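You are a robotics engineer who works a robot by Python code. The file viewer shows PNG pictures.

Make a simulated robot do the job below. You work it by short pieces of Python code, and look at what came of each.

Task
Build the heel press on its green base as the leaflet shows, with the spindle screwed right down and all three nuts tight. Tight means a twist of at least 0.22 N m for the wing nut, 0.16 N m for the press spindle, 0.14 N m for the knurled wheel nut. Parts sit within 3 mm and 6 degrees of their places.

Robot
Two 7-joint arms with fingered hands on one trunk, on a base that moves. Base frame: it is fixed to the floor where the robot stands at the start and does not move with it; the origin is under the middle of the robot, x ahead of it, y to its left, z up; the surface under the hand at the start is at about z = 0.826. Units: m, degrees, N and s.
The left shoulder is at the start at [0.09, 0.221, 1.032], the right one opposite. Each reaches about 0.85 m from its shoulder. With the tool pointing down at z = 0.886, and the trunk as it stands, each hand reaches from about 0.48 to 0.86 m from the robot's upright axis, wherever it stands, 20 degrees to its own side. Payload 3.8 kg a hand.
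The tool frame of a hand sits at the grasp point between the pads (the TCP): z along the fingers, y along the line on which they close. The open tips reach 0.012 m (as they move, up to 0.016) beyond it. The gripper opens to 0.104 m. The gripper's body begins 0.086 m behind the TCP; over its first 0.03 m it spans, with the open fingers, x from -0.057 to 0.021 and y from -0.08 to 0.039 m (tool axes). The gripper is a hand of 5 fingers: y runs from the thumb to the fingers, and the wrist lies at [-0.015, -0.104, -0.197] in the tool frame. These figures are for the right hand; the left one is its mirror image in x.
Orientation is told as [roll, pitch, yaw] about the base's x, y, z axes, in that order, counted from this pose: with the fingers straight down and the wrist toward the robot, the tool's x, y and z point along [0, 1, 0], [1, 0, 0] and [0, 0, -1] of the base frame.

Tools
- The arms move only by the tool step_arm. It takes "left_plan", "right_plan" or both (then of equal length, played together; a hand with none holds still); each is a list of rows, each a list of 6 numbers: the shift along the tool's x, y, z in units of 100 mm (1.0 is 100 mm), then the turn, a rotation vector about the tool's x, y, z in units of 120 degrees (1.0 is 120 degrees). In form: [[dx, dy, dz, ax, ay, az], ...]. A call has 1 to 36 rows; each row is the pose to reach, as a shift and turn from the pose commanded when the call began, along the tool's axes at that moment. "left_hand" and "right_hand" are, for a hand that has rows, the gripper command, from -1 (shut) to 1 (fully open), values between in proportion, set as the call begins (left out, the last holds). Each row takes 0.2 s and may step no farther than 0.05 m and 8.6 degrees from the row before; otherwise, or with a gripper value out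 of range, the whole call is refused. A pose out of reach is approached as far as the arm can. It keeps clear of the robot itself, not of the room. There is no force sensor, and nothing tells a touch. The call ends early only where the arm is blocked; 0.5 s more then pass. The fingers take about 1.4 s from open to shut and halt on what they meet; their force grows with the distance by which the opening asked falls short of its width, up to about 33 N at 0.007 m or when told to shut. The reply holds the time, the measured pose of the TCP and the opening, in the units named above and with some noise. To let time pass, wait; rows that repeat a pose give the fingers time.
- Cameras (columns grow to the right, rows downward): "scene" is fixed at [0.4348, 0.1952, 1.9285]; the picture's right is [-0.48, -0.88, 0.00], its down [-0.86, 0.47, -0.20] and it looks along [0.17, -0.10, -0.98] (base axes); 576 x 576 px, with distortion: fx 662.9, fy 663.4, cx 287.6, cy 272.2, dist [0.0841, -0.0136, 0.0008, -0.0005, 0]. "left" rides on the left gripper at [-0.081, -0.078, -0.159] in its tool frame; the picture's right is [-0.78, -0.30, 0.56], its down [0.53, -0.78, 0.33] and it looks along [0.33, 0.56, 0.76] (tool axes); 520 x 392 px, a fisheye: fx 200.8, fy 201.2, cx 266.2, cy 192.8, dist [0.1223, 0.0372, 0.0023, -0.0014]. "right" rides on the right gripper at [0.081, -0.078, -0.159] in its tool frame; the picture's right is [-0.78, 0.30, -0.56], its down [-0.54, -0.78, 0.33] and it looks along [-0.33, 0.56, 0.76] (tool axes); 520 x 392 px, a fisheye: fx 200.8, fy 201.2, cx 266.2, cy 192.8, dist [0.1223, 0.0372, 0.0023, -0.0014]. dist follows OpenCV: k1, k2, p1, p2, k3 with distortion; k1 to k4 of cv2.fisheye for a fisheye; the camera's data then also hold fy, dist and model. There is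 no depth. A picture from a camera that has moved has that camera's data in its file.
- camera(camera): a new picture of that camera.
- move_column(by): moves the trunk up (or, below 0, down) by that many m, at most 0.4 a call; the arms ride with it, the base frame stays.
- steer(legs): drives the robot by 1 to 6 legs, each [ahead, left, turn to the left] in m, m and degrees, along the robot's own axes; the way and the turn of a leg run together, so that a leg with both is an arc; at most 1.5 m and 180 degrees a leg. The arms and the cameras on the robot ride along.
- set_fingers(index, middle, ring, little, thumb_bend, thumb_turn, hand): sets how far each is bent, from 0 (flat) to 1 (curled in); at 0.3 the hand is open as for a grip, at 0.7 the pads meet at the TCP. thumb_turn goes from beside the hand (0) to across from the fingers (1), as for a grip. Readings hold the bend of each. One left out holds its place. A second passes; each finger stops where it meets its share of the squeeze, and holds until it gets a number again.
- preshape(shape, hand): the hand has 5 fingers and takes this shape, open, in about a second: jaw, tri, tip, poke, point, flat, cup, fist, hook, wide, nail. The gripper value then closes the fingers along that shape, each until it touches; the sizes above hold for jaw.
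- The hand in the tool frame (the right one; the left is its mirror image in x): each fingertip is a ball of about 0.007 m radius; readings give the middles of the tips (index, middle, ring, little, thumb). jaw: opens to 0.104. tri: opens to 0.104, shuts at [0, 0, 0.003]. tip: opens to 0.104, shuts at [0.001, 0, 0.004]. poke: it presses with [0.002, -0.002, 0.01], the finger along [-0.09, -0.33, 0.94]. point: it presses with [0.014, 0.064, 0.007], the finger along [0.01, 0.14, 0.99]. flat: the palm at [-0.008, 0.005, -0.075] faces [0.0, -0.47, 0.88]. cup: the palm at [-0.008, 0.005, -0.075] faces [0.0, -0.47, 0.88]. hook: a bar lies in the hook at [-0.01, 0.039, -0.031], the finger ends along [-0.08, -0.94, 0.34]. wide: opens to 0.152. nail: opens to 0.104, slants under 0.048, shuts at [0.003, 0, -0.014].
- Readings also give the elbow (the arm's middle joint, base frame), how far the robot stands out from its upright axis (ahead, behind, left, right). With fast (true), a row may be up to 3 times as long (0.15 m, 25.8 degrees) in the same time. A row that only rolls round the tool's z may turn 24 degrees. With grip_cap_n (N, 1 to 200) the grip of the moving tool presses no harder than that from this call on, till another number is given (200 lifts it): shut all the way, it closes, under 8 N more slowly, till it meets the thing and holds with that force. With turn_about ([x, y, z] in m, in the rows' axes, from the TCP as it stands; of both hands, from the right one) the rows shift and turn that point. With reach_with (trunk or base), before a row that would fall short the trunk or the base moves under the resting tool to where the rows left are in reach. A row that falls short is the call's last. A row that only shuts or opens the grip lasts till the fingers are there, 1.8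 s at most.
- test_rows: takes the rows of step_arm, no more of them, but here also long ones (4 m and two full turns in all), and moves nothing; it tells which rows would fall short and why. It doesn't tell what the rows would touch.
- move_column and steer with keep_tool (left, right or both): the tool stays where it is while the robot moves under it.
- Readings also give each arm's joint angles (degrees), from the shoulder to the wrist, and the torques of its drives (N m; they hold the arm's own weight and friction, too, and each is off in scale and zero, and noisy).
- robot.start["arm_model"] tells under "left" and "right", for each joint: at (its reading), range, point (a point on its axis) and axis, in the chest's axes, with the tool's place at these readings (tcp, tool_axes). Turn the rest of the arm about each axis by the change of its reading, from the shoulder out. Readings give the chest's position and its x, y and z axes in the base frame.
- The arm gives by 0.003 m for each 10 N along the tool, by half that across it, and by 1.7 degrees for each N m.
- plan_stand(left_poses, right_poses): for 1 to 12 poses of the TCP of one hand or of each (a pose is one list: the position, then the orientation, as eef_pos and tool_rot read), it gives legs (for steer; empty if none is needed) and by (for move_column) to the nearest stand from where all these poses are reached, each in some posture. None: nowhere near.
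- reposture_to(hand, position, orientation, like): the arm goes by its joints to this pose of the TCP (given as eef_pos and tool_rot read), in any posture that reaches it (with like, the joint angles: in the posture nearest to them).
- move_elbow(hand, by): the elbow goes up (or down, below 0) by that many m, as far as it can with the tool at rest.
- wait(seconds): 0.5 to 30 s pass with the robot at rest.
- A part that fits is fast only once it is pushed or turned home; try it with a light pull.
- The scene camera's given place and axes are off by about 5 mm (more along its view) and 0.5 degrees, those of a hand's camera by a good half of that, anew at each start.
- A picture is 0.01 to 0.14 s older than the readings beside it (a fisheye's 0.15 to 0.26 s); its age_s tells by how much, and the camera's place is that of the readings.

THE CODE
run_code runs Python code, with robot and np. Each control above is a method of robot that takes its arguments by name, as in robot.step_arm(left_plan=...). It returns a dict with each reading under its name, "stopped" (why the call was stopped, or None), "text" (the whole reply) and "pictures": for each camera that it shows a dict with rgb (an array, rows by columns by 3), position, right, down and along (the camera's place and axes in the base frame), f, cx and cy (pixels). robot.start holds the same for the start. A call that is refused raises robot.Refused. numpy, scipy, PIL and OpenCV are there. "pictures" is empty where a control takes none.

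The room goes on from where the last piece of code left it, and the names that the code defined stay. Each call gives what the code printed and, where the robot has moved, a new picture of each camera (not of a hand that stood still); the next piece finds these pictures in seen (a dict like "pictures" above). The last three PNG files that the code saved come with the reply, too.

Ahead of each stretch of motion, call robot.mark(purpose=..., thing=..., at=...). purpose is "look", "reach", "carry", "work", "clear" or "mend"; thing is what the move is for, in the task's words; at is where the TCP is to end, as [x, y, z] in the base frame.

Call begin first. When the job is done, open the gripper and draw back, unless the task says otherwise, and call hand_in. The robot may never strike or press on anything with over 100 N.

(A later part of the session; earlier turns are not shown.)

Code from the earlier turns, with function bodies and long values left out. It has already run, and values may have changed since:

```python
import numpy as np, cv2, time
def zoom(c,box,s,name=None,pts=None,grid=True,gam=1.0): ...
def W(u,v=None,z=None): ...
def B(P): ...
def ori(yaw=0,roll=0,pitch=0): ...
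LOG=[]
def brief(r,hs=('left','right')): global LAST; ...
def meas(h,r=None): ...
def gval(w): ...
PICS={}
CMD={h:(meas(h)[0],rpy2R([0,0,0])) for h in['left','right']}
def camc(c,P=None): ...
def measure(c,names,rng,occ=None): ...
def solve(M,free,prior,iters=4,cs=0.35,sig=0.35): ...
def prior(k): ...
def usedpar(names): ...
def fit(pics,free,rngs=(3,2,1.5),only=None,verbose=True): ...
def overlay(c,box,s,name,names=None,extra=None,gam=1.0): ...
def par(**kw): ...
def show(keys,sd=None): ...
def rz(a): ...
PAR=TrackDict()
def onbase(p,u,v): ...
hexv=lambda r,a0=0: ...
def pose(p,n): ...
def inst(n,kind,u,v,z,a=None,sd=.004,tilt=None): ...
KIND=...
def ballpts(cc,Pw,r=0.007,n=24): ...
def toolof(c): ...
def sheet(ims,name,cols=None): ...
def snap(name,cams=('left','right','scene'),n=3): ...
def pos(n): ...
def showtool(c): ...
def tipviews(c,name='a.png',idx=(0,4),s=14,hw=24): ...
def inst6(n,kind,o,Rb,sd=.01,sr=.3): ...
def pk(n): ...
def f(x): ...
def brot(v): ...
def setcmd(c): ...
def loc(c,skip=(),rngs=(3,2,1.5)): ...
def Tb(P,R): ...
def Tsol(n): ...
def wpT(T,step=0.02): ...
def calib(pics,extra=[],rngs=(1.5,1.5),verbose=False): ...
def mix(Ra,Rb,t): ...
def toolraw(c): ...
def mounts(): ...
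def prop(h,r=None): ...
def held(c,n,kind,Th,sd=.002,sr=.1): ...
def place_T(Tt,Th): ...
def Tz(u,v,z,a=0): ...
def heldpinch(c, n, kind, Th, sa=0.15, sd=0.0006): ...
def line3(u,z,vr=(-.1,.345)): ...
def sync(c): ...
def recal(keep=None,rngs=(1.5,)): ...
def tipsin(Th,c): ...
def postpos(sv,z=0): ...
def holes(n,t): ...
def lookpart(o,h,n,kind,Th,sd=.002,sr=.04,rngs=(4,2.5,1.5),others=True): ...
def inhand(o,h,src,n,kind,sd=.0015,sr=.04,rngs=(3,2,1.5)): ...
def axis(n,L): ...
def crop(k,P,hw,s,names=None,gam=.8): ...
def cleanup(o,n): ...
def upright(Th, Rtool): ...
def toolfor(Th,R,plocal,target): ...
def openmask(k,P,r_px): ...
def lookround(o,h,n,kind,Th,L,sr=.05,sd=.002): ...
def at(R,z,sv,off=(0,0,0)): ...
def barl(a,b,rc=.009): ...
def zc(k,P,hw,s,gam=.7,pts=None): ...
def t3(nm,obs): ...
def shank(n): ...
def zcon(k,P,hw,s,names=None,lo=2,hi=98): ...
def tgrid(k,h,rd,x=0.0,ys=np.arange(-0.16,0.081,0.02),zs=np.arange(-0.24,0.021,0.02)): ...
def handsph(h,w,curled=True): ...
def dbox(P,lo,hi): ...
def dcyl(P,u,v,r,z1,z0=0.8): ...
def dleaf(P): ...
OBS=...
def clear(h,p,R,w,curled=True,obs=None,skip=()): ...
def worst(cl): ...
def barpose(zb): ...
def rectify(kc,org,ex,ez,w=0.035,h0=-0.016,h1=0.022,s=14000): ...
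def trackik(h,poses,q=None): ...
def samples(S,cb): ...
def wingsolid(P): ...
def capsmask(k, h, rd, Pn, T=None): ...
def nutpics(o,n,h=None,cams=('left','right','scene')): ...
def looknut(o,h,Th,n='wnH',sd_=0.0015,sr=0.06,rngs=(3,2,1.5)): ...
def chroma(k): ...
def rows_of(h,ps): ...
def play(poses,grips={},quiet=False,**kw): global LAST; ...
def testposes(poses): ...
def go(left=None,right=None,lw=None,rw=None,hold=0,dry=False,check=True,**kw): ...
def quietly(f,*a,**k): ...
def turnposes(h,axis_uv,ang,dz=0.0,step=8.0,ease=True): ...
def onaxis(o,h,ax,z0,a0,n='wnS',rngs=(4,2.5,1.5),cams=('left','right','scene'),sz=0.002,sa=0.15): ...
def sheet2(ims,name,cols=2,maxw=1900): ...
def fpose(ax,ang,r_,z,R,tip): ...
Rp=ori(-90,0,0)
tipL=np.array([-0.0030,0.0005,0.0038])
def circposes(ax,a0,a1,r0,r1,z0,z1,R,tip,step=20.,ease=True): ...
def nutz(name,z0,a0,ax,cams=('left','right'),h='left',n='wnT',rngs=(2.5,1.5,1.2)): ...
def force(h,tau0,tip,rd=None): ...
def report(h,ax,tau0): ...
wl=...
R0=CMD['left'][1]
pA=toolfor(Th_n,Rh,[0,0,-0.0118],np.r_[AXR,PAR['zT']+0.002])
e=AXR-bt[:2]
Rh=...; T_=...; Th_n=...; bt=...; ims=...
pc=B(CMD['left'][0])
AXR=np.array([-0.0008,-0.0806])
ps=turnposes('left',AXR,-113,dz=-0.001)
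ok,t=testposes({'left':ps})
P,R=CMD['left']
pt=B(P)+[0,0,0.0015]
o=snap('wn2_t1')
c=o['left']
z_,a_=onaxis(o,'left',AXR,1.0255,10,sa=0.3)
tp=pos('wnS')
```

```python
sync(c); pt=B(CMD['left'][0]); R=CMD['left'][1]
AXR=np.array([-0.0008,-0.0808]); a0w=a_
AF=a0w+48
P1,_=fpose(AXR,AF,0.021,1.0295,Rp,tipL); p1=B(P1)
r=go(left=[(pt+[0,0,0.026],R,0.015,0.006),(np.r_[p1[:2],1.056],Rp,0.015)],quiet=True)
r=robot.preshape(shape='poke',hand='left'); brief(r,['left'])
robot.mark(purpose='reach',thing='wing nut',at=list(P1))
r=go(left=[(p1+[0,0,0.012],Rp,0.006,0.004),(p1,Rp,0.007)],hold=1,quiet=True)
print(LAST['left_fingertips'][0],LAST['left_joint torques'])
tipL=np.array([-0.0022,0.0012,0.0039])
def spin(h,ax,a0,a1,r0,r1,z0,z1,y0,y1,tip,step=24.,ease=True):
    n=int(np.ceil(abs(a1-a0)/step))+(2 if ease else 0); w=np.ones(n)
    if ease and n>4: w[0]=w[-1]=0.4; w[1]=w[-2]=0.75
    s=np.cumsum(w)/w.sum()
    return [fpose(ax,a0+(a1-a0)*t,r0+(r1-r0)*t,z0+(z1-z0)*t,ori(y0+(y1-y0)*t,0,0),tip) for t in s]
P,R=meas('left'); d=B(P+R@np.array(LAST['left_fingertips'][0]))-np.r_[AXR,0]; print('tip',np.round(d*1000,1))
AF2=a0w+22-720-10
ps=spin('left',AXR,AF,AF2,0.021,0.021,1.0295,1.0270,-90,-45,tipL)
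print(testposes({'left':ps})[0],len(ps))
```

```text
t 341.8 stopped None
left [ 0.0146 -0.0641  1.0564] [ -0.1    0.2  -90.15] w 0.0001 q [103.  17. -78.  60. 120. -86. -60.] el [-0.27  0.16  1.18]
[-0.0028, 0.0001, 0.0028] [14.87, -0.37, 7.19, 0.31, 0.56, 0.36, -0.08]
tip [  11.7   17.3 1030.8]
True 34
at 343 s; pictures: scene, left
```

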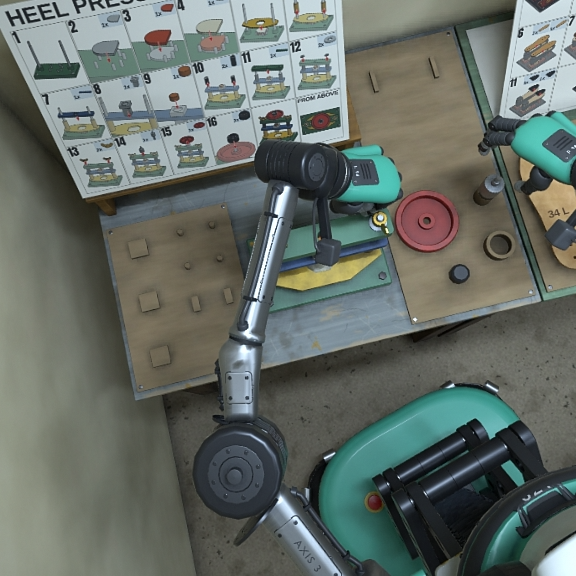

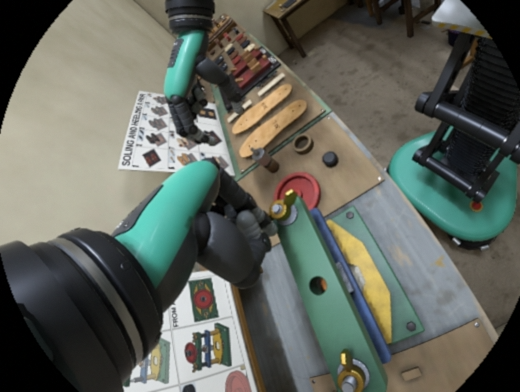

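```python
robot.mark(purpose='work',thing='wing nut',at=list(ps[-1][0]))
r=play({'left':ps+[ps[-1]]}); AF=AF2
print(LAST['left_fingertips'][0],LAST['left_joint torques'])
o=snap('wn2_p2'); c=o['left']; loc(c); loc(o['right'],skip=('whl','spn'))
P,R=toolof(c); T=B(P+c['tips']@R.T); d=T[0]-np.r_[AXR,0]; af=np.degrees(np.arctan2(d[1],d[0])); print('tip',np.round(d*1000,1),af)
z_,a_=onaxis(o,'left',AXR,1.0232,af-24,sa=0.3)
tp=pos('wnS')
sheet2([crop(c,tp,35,9,['wnS']),crop(o['right'],tp,35,9,['wnS']),crop(o['scene'],tp,35,9,['wnS'])],'a.png',3)
```

```text
t 350.8 stopped None
left [ 0.0206 -0.0709  1.0299] [  0.     0.   -45.05] w 0.0001 q [110.  29. -91.  87. 102. -58.  -3.] el [-0.3   0.21  1.2 ]
  err mm [ 0.8  0.8 -1. ] deg [ 0.    0.   -0.05]
[-0.0007, 0.0072, 0.0047] [13.44, -1.11, 8.18, -0.67, 0.11, 0.89, -0.02]
wn2_p2 left 451 med|r| 0.25 [ 0.34 -0.72 -0.19 -0.89  3.71  0.81]
wn2_p2 left tool [  20.9  -71.9 1030.8] [ -0.2    0.15 -45.08] | read [  20.6  -70.9 1029.9] | cmd [  19.8  -71.8 1030.9] [  0.   0. -45.]
wn2_p2 right 423 med|r| 0.22 [-0.5   0.05 -0.    0.39 -1.61 -0.31]
wn2_p2 right tool [  31.7 -270.3 1030.1] [ 0.   -9.75 25.38] | read [  32.4 -271.6 1030. ] | cmd [  30. -270. 1030.] [  0. -10.  25.]
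tip [  26.2    3.3 1026.1] 7.137322450669147
wn2_p2 left 86 med|r| 0.26 [ 0.34 -0.72 -0.19 -0.89  3.71  0.81]
wn2_p2 right 92 med|r| 0.23 [-0.5   0.05 -0.    0.39 -1.61 -0.31]
wn2_p2 scene 1 med|r| 0.00 [0 0 0 0 0 0]
wnS_u -0.41±0.10; wnS_v -81.20±0.07; wnS_z 1022.93±0.12; wnS_a -12.93±0.22
at 351 s; pictures: scene, left, a.png
```

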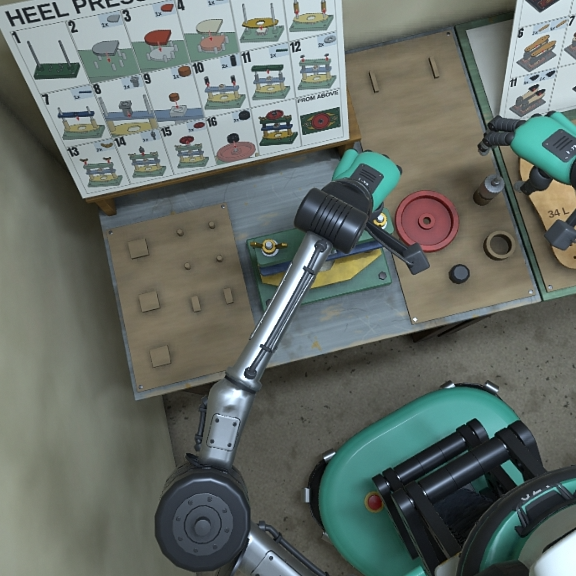

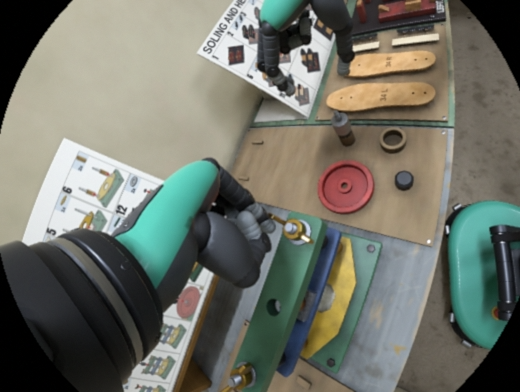

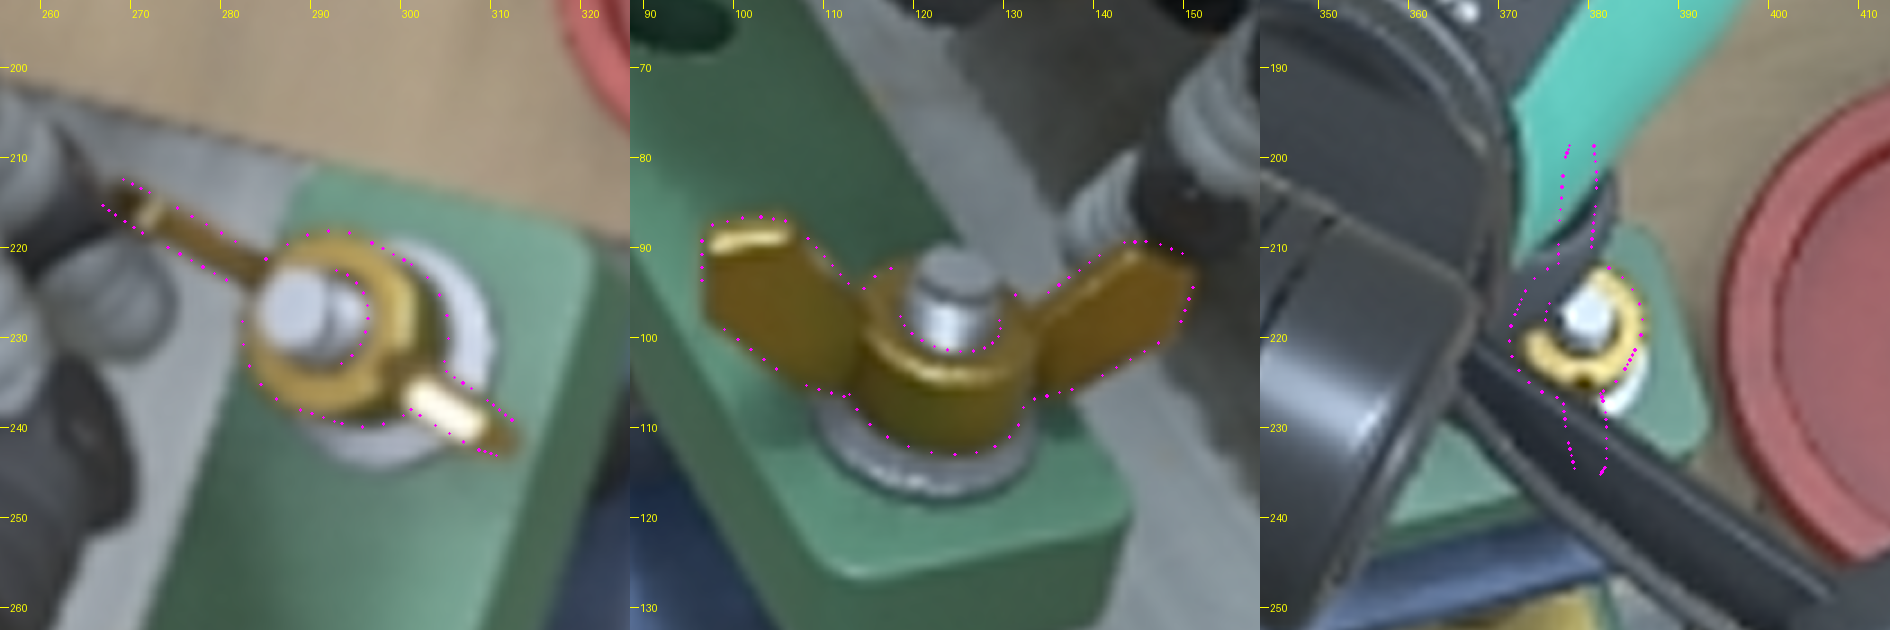

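```python
sync(c)
tipL=np.array([-0.0018,0.0028,0.004]); AXR=np.array([-0.0006,-0.081])
AF2=AF-640
ps=spin('left',AXR,AF,AF2,0.0215,0.0205,1.0270,1.0243,-45,-80,tipL)
print(testposes({'left':ps})[0],len(ps),(AF2+180)%360-180)
robot.mark(purpose='work',thing='wing nut',at=list(ps[-1][0]))
r=play({'left':ps},quiet=True); AF=AF2
tauR=np.array(LAST['left_joint torques']); print(tauR)
tq,F=report('left',AXR,tauR)
Rq=ori(-80,0,0)
for i in range(7):
    ps=circposes(AXR,AF,AF-26,0.0205,0.0205,1.0243,1.0243,Rq,tipL,step=13,ease=False); AF-=26
    r=play({'left':ps},quiet=True); tq,F=report('left',AXR,tauR); print('   ',LAST['left_joint torques'])
    if tq>0.15 or r['stopped']: break
o=snap('wn2_p4'); c=o['left']; loc(c); loc(o['right'],skip=('whl','spn'))
P,R=toolof(c); T=B(P+tipL@R.T); d=T-np.r_[AXR,0]; af=np.degrees(np.arctan2(d[1],d[0])); print('tip',np.round(d*1000,1),af)
z_,a_=onaxis(o,'left',AXR,1.020,af-24,sa=0.3)
tp=pos('wnS')
sheet2([crop(c,tp,35,9,['wnS']),crop(o['right'],tp,35,9,['wnS']),crop(o['scene'],tp,35,9,['wnS'])],'a.png',3)
```

```text
True 29 98.41959364418017
[15.33 -0.35  7.99 -0.55  0.15  0.77 -0.09]
t 357.1 cmd 98 finger at 104.7 r 28.8 z 1027.4 tip [-5.4 -5.2  0.8] err [ 0.7  0.4 -0.1] F [0. 0. 0.] torque -0.000
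t 358.0 cmd 72 finger at 88.9 r 32.7 z 1031.9 tip [ -4.1 -10.1  -2.7] err [-1.   0.8  0.9] F [-0.9 -1.9 -1.9] torque 0.027
    [14.17, -1.38, 7.46, 0.31, 0.41, 0.71, -0.05]
t 358.7 cmd 46 finger at 72.1 r 30.3 z 1030.3 tip [-4.6 -9.5 -1.8] err [0.1 2.4 0.2] F [-1.5 -2.7 -2.4] torque 0.019
    [14.05, -2.24, 7.34, 0.49, 0.64, 0.58, -0.05]
t 359.4 cmd 20 finger at 47.3 r 24.6 z 1030.2 tip [-3.  -8.1 -0.2] err [0.6 0.5 1.7] F [-1.6 -2.7 -2.3] torque -0.016
    [14.18, -2.08, 7.22, 0.55, 0.68, 0.6, -0.04]
t 360.3 cmd -6 finger at 22.6 r 19.3 z 1028.7 tip [-3.  -8.1 -0.2] err [ 0.5 -1.1  0.2] F [-2.  -2.4 -2.5] torque -0.027
    [14.37, -2.39, 6.93, 0.22, 0.6, 0.47, 0.0]
t 361.5 cmd -32 finger at 6.9 r 12.2 z 1031.8 tip [-4.1 -9.1 -1.7] err [-1.   0.9  1.8] F [-1.7 -2.9 -2. ] torque -0.032
    [14.02, -1.94, 7.47, 0.81, 0.71, 0.67, -0.01]
t 362.3 cmd -58 finger at -28.2 r 9.4 z 1031.3 tip [-4.1 -9.1 -1.7] err [1.7 1.6 1.3] F [-5.2 -2.6 -0.9] torque -0.045
    [14.22, -2.26, 7.65, 1.45, 1.25, 0.09, 0.14]
t 363.1 cmd -84 finger at -64.5 r 9.7 z 1030.2 tip [-4.1 -6.6 -1.1] err [5.8 2.7 0.9] F [-15.9  -5.7  -4.5] torque -0.163
    [11.0, -5.47, 6.03, 4.69, 2.69, -1.65, 0.59]
wn2_p4 left 363 med|r| 0.24 [-1.2   0.69 -1.07  0.28  3.46 -3.1 ]
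wn2_p4 left tool [   9.4  -95.6 1029.3] [  0.2   -0.27 -79.68] | read [   8.8  -95.6 1029.2] | cmd [   3.   -98.3 1028.3] [  0.   0. -80.]
wn2_p4 right 401 med|r| 0.21 [ 0.02 -0.38 -0.22 -0.64 -2.08 -0.88]
wn2_p4 right tool [  33.6 -269.9 1029. ] [ 0.01 -9.61 25.34] | read [  33.1 -269.4 1028.8] | cmd [  30. -270. 1030.] [  0. -10.  25.]
tip [   8.8  -17.7 1025.3] -63.62910814887877
wn2_p4 left 75 med|r| 0.24 [-1.2   0.69 -1.07  0.28  3.46 -3.1 ]
wn2_p4 right 75 med|r| 0.28 [ 0.02 -0.38 -0.22 -0.64 -2.08 -0.88]
wn2_p4 scene 1 med|r| 0.00 [0 0 0 0 0 0]
wnS_u -0.35±0.10; wnS_v -81.09±0.11; wnS_z 1020.12±0.17; wnS_a -86.55±0.30
at 363 s; pictures: scene, left, a.png
```

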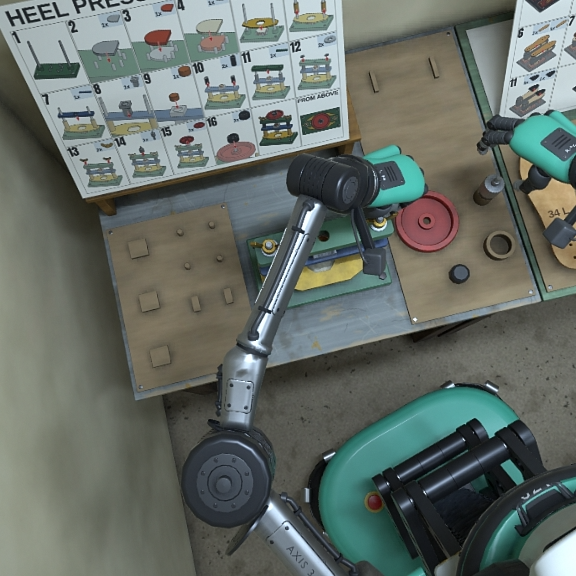

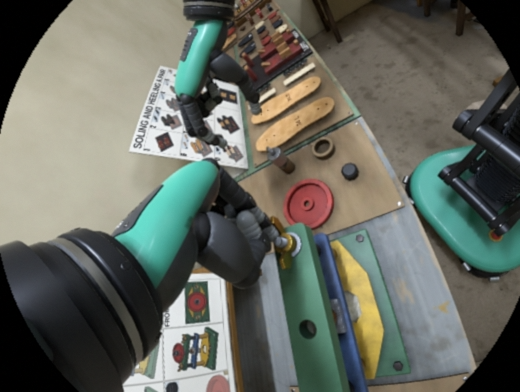

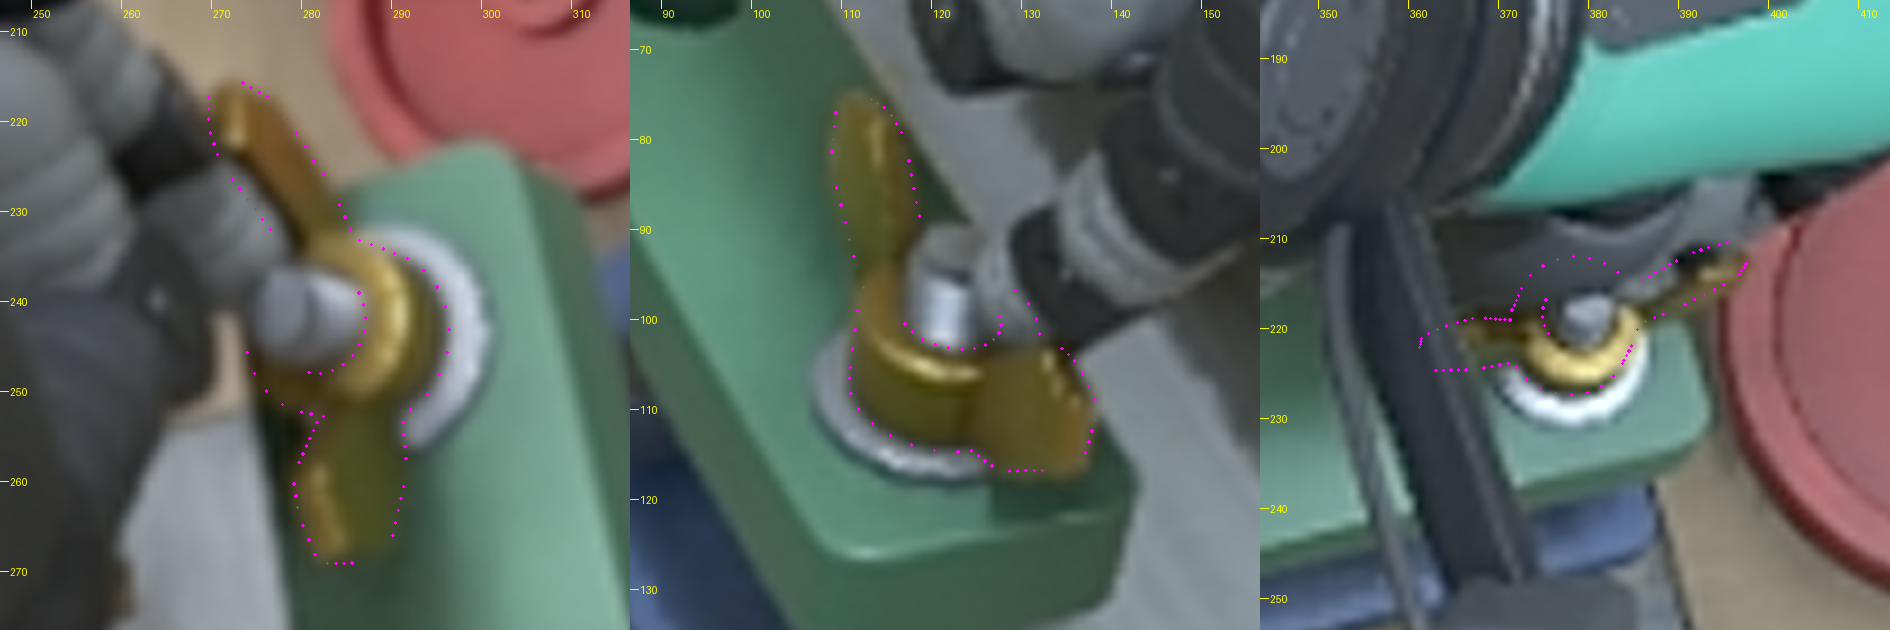

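```python
for L in LOG[-48:]:
    if L.get('left_shape')=='poke': print(L['t'],L['left_bend'],L['left_fingertips'][0],L['left_fingertips'][4],L['left_width'])
ims=[zoom(PICS[n,'left'],(220,180,310,270),7,gam=0.8) for n in ['wn1_p1','wn1_p3','wn1_p6','wn2_p2','wn2_p4']]+[zoom(PICS['wn2_p4','right'],(90,30,180,120),7,gam=0.8)]
sheet2(ims,'a.png',3)
```

```text
287.6 [0.7, 0.92, 0.94, 0.92, 1.0, 0.95] [-0.0017, 0.0039, 0.0043] [-0.01, 0.0007, -0.0386] 0.0
289.0 [0.71, 0.93, 0.95, 0.96, 1.0, 1.0] [-0.0034, 0.0005, 0.0037] [-0.0058, -0.0031, -0.0406] 0.0
293.7 [0.7, 0.93, 0.95, 0.96, 1.0, 1.0] [-0.0015, 0.0009, 0.0031] [-0.0058, -0.0031, -0.0406] 0.0
299.9 [0.7, 0.93, 0.95, 0.96, 1.0, 1.0] [-0.0015, 0.0013, 0.0046] [-0.0058, -0.0031, -0.0406] 0.0
303.2 [0.7, 0.93, 0.95, 0.96, 1.0, 1.0] [-0.0021, 0.0005, 0.0034] [-0.0058, -0.0031, -0.0406] 0.0
303.9 [0.7, 0.93, 0.95, 0.96, 1.0, 1.0] [-0.0017, 0.0016, 0.004] [-0.0058, -0.0031, -0.0406] 0.0
304.7 [0.68, 0.93, 0.95, 0.96, 1.0, 1.0] [-0.0016, 0.0047, 0.0038] [-0.0058, -0.0031, -0.0406] 0.0
305.7 [0.69, 0.93, 0.95, 0.96, 1.0, 1.0] [-0.002, 0.0033, 0.0045] [-0.0058, -0.0031, -0.0406] 0.0
306.4 [0.7, 0.93, 0.95, 0.96, 1.0, 1.0] [-0.0022, 0.0024, 0.0036] [-0.0058, -0.0031, -0.0406] 0.0
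307.3 [0.7, 0.93, 0.95, 0.96, 1.0, 1.0] [-0.0025, 0.0017, 0.0046] [-0.0058, -0.0031, -0.0406] 0.0
308.2 [0.7, 0.93, 0.95, 0.96, 1.0, 1.0] [-0.0019, 0.0015, 0.0033] [-0.0058, -0.0031, -0.0406] 0.0
309.0 [0.7, 0.93, 0.95, 0.96, 1.0, 1.0] [-0.0019, 0.0015, 0.0033] [-0.0058, -0.0031, -0.0406] 0.0
309.6 [0.7, 0.93, 0.95, 0.96, 1.0, 1.0] [-0.0019, 0.0026, 0.0041] [-0.0058, -0.0031, -0.0406] 0.0
310.5 [0.69, 0.93, 0.95, 0.96, 1.0, 1.0] [-0.002, 0.003, 0.0046] [-0.0058, -0.0031, -0.0406] 0.0
311.1 [0.7, 0.93, 0.95, 0.96, 1.0, 1.0] [-0.002, 0.003, 0.0046] [-0.0058, -0.0031, -0.0406] 0.0
311.9 [0.7, 0.93, 0.95, 0.96, 1.0, 1.0] [-0.002, 0.003, 0.0046] [-0.0058, -0.0031, -0.0406] 0.0
312.6 [0.7, 0.93, 0.95, 0.96, 1.0, 1.0] [-0.002, 0.003, 0.0046] [-0.0058, -0.0031, -0.0406] 0.0
313.5 [0.68, 0.93, 0.95, 0.96, 1.0, 1.0] [-0.0021, 0.0046, 0.0042] [-0.0058, -0.0031, -0.0406] 0.0
314.8 [0.68, 0.93, 0.95, 0.96, 1.0, 1.0] [-0.0021, 0.0046, 0.0042] [-0.0058, -0.0031, -0.0406] 0.0
315.9 [0.67, 0.93, 0.95, 0.96, 1.0, 1.0] [-0.0008, 0.0049, 0.0032] [-0.0058, -0.0031, -0.0406] 0.0
319.0 [0.71, 0.93, 0.95, 0.96, 1.0, 1.0] [-0.0017, 0.0006, 0.0025] [-0.0058, -0.0031, -0.0406] 0.0
341.8 [0.7, 0.9, 0.93, 0.92, 1.0, 0.93] [-0.0014, 0.0027, 0.004] [-0.0111, 0.0008, -0.0383] 0.0001
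343.3 [0.71, 0.93, 0.95, 0.96, 1.0, 1.0] [-0.0028, 0.0001, 0.0028] [-0.0056, -0.004, -0.0412] 0.0001
350.8 [0.67, 0.93, 0.95, 0.96, 1.0, 1.0] [-0.0007, 0.0072, 0.0047] [-0.0056, -0.004, -0.0412] 0.0001
357.1 [0.73, 0.93, 0.95, 0.96, 1.0, 1.0] [-0.0054, -0.0052, 0.0008] [-0.0056, -0.004, -0.0412] 0.0001
358.0 [0.75, 0.93, 0.95, 0.96, 1.0, 1.0] [-0.0041, -0.0101, -0.0027] [-0.0056, -0.004, -0.0412] 0.0001
358.7 [0.75, 0.93, 0.95, 0.96, 1.0, 1.0] [-0.0046, -0.0095, -0.0018] [-0.0056, -0.004, -0.0412] 0.0001
359.4 [0.74, 0.93, 0.95, 0.96, 1.0, 1.0] [-0.003, -0.0081, -0.0002] [-0.0056, -0.004, -0.0412] 0.0001
360.3 [0.74, 0.93, 0.95, 0.96, 1.0, 1.0] [-0.003, -0.0081, -0.0002] [-0.0056, -0.004, -0.0412] 0.0001
361.5 [0.75, 0.93, 0.95, 0.96, 1.0, 1.0] [-0.0041, -0.0091, -0.0017] [-0.0056, -0.004, -0.0412] 0.0001
362.3 [0.75, 0.93, 0.95, 0.96, 1.0, 1.0] [-0.0041, -0.0091, -0.0017] [-0.0056, -0.004, -0.0412] 0.0001
363.1 [0.74, 0.93, 0.95, 0.96, 1.0, 1.0] [-0.0041, -0.0066, -0.0011] [-0.0056, -0.004, -0.0412] 0.0001
at 363 s; pictures: a.png
```

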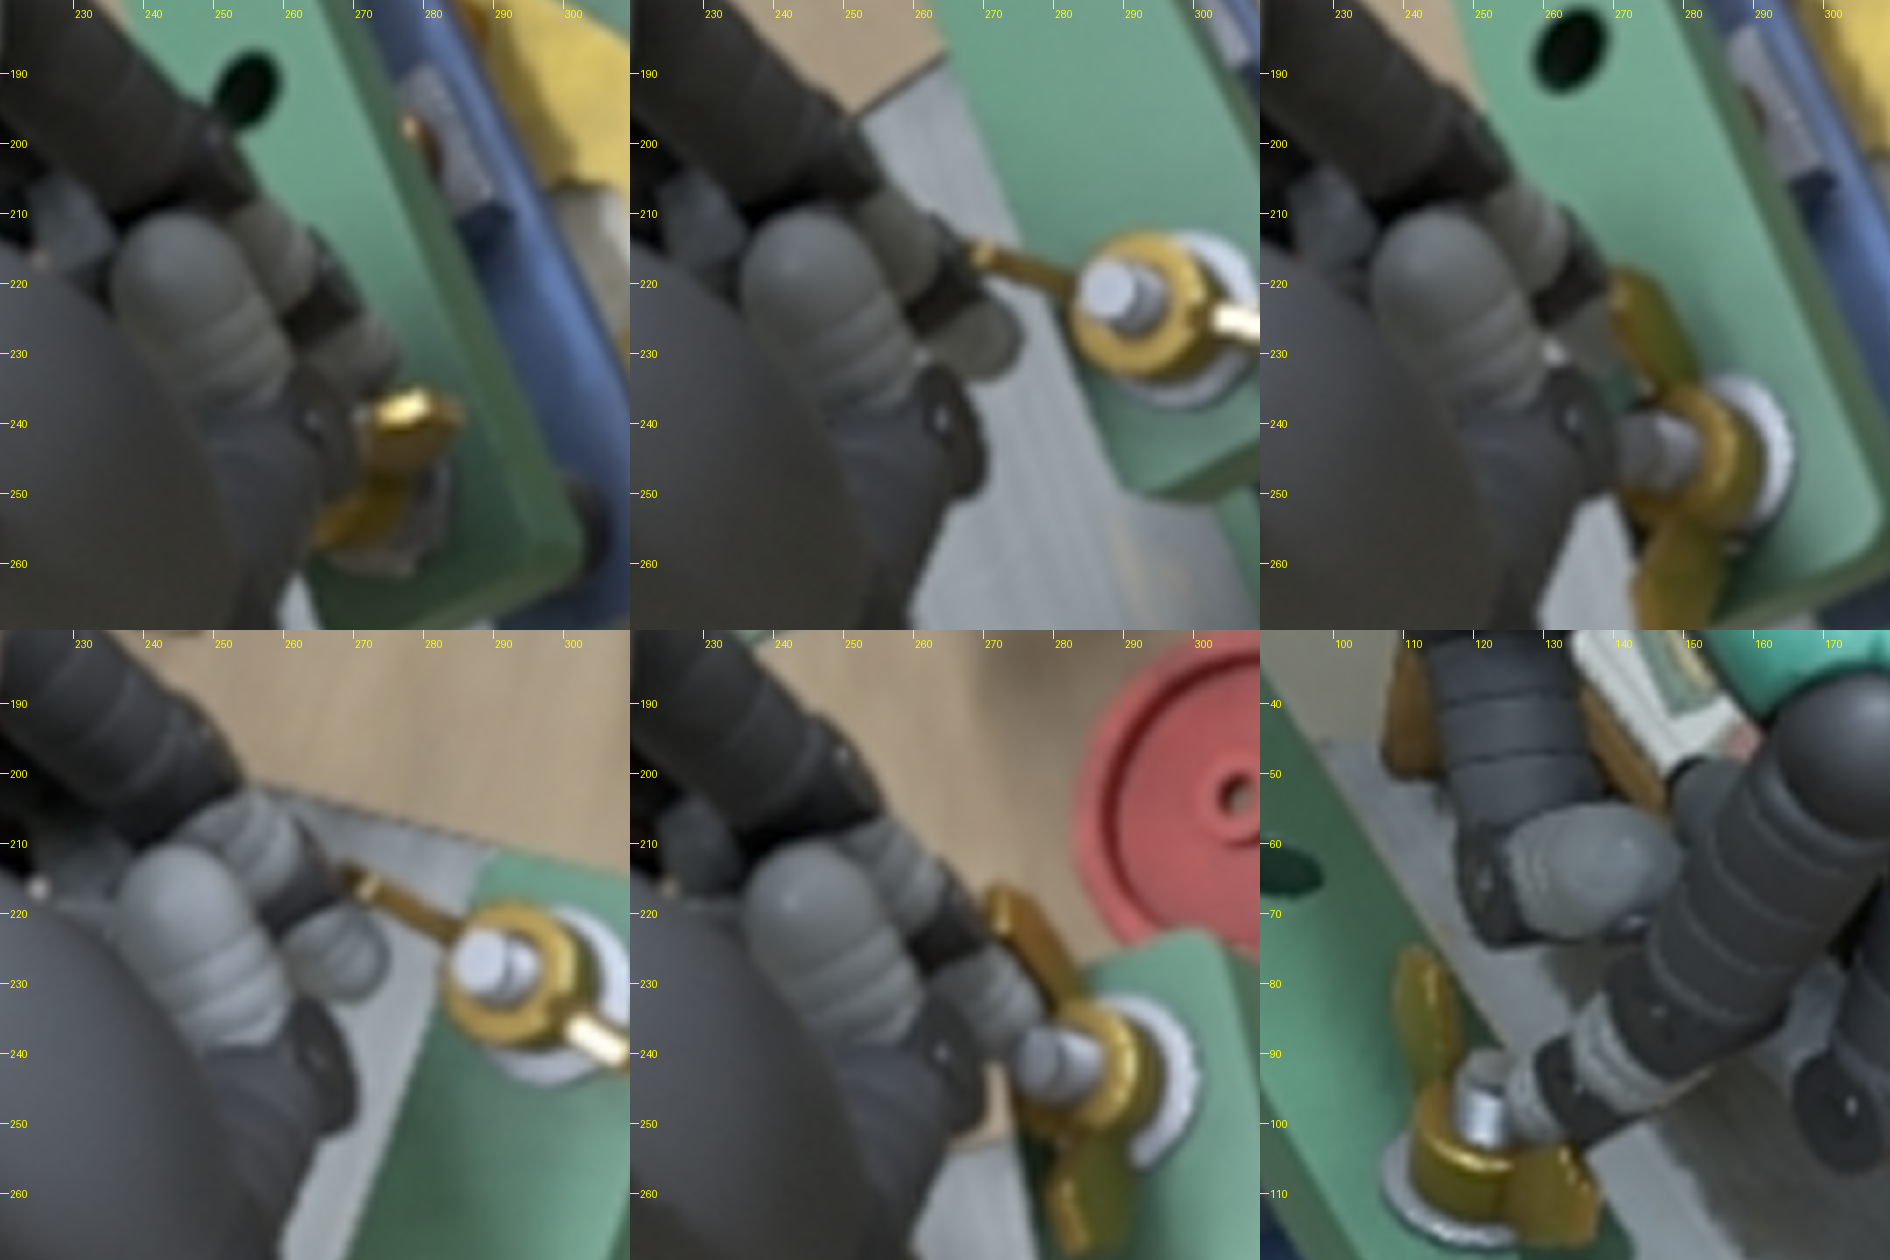

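```python
def tipnow(h='left'): return np.array(LAST[h+'_fingertips'][0])
tp_=np.array([-0.004,-0.0075,-0.0012])
robot.mark(purpose='mend',thing='wing nut',at=list(fpose(AXR,-50,0.021,1.025,Rq,tp_)[0]))
P1,_=fpose(AXR,-42,0.021,1.0255,Rq,tp_)
r=go(left=[(B(P1),Rq,0.006)],quiet=True); AF=-42; report('left',AXR,tauR)
robot.mark(purpose='work',thing='wing nut',at=list(fpose(AXR,-120,0.021,1.025,Rq,tp_)[0]))
tp_=0.5*(tp_+tipnow())
ps=circposes(AXR,AF,-57,0.021,0.021,1.0255,1.0252,Rq,tp_,step=8,ease=False); AF=-57
r=play({'left':ps},quiet=True); report('left',AXR,tauR); tauR2=np.array(LAST['left_joint torques']); print(tauR2,tauR)
for i in range(4):
    tp_=0.5*(tp_+tipnow())
    ps=circposes(AXR,AF,AF-14,0.021,0.021,1.0252,1.0252,Rq,tp_,step=7,ease=False); AF-=14
    r=play({'left':ps},quiet=True); tq,F=report('left',AXR,tauR2); print('   ',LAST['left_joint torques'])
    if tq>0.2 or r['stopped'] or np.linalg.norm(F)>20: break
o=snap('wn2_p5'); c=o['left']; loc(c); loc(o['right'],skip=('whl','spn'))
P,R=toolof(c); T=B(P+tipnow()@R.T); d=T-np.r_[AXR,0]; af=np.degrees(np.arctan2(d[1],d[0])); print('tip',np.round(d*1000,1),af)
z_,a_=onaxis(o,'left',AXR,1.020,af-22,sa=0.3)
tp=pos('wnS')
sheet2([crop(c,tp,35,9,['wnS']),crop(o['right'],tp,35,9,['wnS']),crop(o['scene'],tp,35,9,['wnS'])],'a.png',3)
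```

```text
t 364.5 cmd -42 finger at -46.6 r 27.3 z 1021.1 tip [-2.4 -0.8  3.4] err [0.4 0.5 0.2] F [-1.5 -0.5 -0.8] torque -0.038
t 365.2 cmd -57 finger at -59.7 r 24.6 z 1024.2 tip [-2.8 -0.9  2.7] err [ 0.  -0.5  0.6] F [-1.4 -0.1 -0.6] torque -0.031
[14.59 -0.34  7.7  -0.2   0.42  0.51 -0.06] [15.33 -0.35  7.99 -0.55  0.15  0.77 -0.09]
t 365.9 cmd -71 finger at -66.4 r 22.2 z 1024.0 tip [-1.3 -1.5  2.8] err [ 0.2  0.3 -0.3] F [-1.7 -0.4  0.6] torque -0.039
    [14.8, -0.95, 7.91, 0.51, 0.63, 0.28, 0.03]
t 366.7 cmd -85 finger at -79.2 r 23.1 z 1025.6 tip [-2.3  1.2  3.1] err [2.1 1.4 1.1] F [-3.9 -1.7  0.3] torque -0.097
    [14.13, -2.07, 8.0, 1.26, 1.21, -0.03, 0.08]
t 367.4 cmd -99 finger at -87.7 r 23.5 z 1025.2 tip [-1.5  3.   3.6] err [2.9 0.5 0.9] F [-5.  -1.5  0.2] torque -0.120
    [13.72, -1.87, 7.92, 1.65, 1.25, -0.2, 0.15]
t 368.3 cmd -113 finger at -99.2 r 22.5 z 1024.0 tip [-1.5  4.2  4.1] err [ 3.7 -0.  -0.3] F [-6.6 -0.3 -0.8] torque -0.146
    [13.25, -1.59, 7.12, 1.58, 1.23, -0.72, 0.17]
wn2_p5 left 366 med|r| 0.23 [-1.98  0.01 -0.92 -0.14  4.74 -2.11]
wn2_p5 left tool [  -3.9  -99.4 1028.8] [  0.02  -0.23 -79.54] | read [  -3.5  -98.7 1028.1] | cmd [  -7.2  -98.7 1028.4] [  0.   0. -80.]
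wn2_p5 right 391 med|r| 0.24 [ 0.36  0.06  0.2  -0.09 -1.69 -1.24]
wn2_p5 right tool [  32.6 -270.6 1029.7] [-0.02 -9.68 25.36] | read [  32.3 -270.3 1030.4] | cmd [  30. -270. 1030.] [  0. -10.  25.]
tip [  -4.   -22.8 1024.7] -100.03357501268023
wn2_p5 left 48 med|r| 0.41 [-1.98  0.01 -0.92 -0.14  4.74 -2.11]
wn2_p5 right 60 med|r| 0.40 [ 0.36  0.06  0.2  -0.09 -1.69 -1.24]
wn2_p5 scene 1 med|r| 0.00 [0 0 0 0 0 0]
wnS_u -0.35±0.13; wnS_v -80.95±0.15; wnS_z 1020.11±0.24; wnS_a -116.13±0.48
at 368 s; pictures: scene, left, a.png
```

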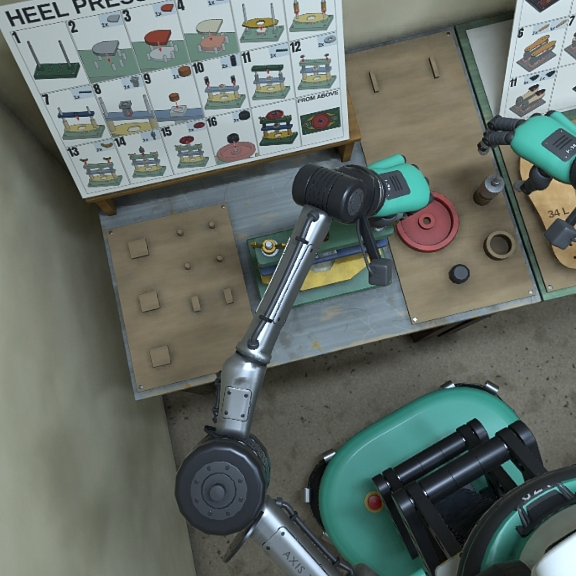

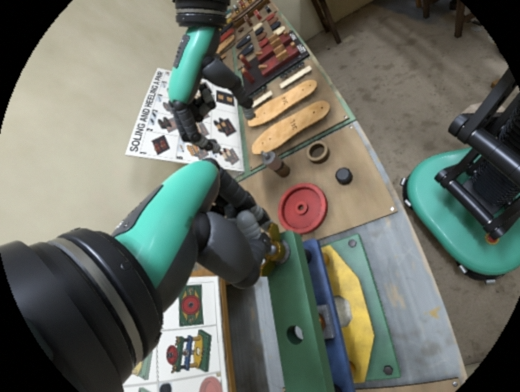

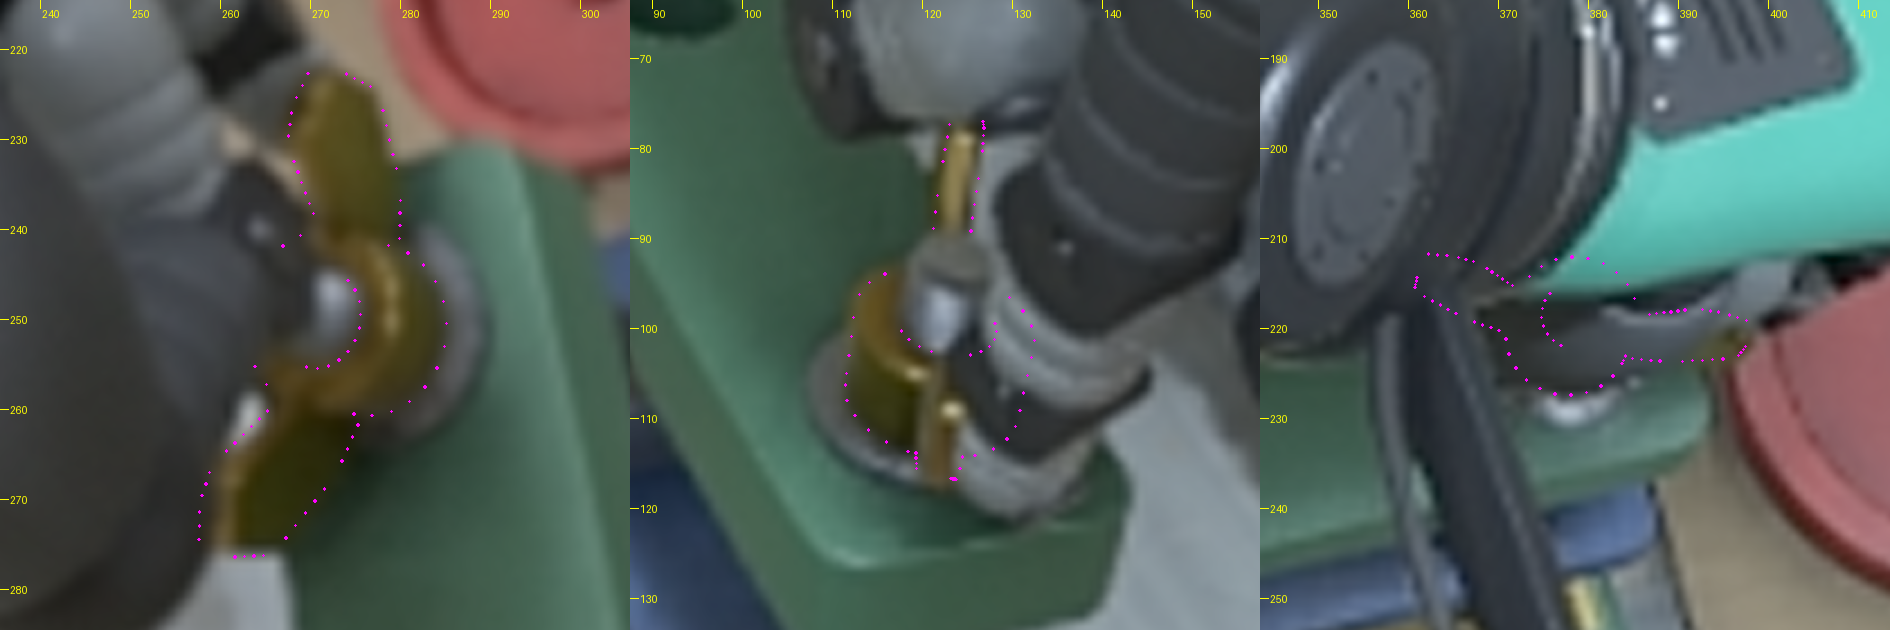

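```python
import inspect
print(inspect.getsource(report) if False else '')
print(AF, tp_, AXR)
robot.mark(purpose="work", thing="wing nut", at=list(W(AXR[0]-0.02,AXR[1]-0.01,1.029)))
for i in range(2):
    tp_=0.5*(tp_+tipnow())
    ps=circposes(AXR,AF,AF-14,0.021,0.021,1.0252,1.0252,Rq,tp_,step=7,ease=False)
    AF-=14
    play({'left':ps},quiet=True)
    tq,F=report('left',AXR,tauR2)
```

```text
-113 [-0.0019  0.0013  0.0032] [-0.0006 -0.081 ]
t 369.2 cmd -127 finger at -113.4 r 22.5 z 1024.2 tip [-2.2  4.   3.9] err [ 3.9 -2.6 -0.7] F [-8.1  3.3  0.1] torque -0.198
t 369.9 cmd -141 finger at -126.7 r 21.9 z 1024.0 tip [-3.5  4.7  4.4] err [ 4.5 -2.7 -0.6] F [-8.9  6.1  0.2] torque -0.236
at 370 s; pictures: scene, left
```

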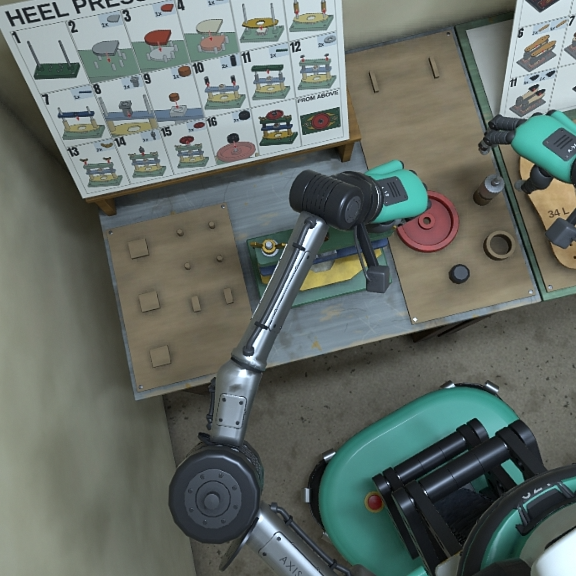

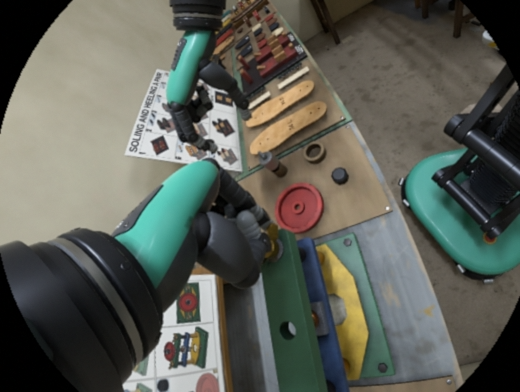

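```python
for i in range(2):
    tp_=0.5*(tp_+tipnow())
    ps=circposes(AXR,AF,AF-14,0.021,0.021,1.0252,1.0252,Rq,tp_,step=7,ease=False)
    AF-=14
    play({'left':ps},quiet=True)
    tq,F=report('left',AXR,tauR2)
```

```text
t 370.8 cmd -155 finger at -129.1 r 20.5 z 1025.6 tip [-1.   5.2  4.2] err [ 4.2 -6.1  0.4] F [-8.6 10.8  0.9] torque -0.275
t 371.7 cmd -169 finger at -147.7 r 21.5 z 1026.0 tip [-1.7  2.7  4.4] err [ 2.6 -9.3  1.1] F [-8.2 15.4  3. ] torque -0.374
at 372 s; pictures: scene, left
```

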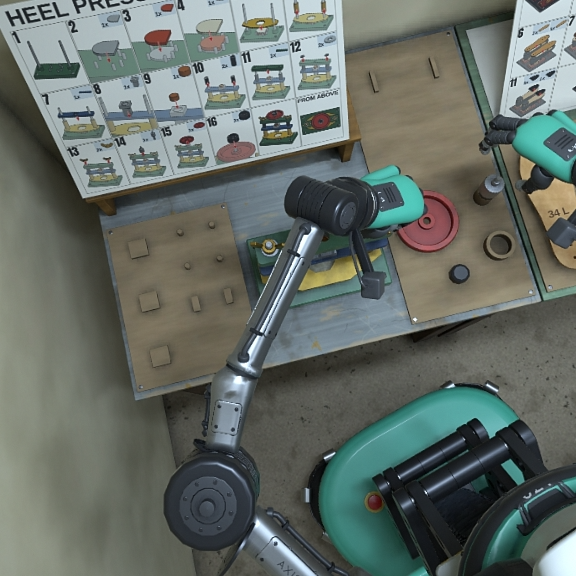

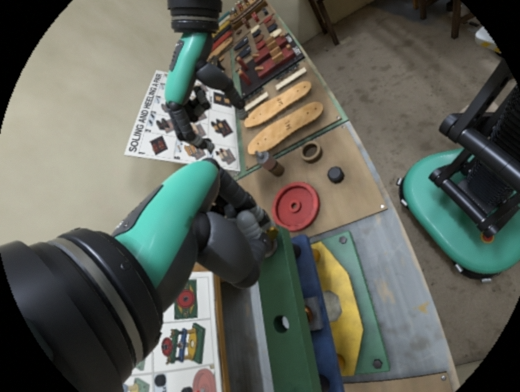

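```python
import inspect
print(AF, CMD['left'][0], B(CMD['left'][0]))
```

```text
-169 [ 0.5816 -0.038   1.0293] [-0.0202 -0.0801  1.0293]
at 372 s; pictures: none, as the robot has not moved
```

```python
o=snap('wr_t1',('left','right','scene'),2)
try:
    z,a=onaxis(o,'left',AXR,1.020,-150-20,sa=0.3)
    print(z,a)
except Exception as e:
    import traceback; traceback.print_exc()
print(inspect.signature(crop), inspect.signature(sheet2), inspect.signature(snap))
```

```text
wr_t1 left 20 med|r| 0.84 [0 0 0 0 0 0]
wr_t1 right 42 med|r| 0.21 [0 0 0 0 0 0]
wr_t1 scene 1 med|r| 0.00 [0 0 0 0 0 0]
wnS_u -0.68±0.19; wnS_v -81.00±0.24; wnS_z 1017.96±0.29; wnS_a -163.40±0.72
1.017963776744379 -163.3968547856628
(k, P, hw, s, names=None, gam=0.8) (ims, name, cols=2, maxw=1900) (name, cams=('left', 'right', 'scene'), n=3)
at 374 s; pictures: none, as the robot has not moved
```

```python
ims=[crop(o['right'],np.r_[AXR,1.02],30,12,names=['wnS']),crop(o['right'],np.r_[AXR,1.02],30,12,names=[]),crop(o['left'],np.r_[AXR,1.02],30,12,names=['wnS']),crop(o['left'],np.r_[AXR,1.02],30,12,names=[])]
sheet2(ims,'c1.png')
print(OBS['wnL'], [k for k in PAR if k.startswith('wnLP')], KIND.get('wnLP'))
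```

```text
<function <lambda> at 0x7f5cbc401f80> ['wnLP_u', 'wnLP_v', 'wnLP_z', 'wnLP_a'] None
at 374 s; pictures: c1.png
```

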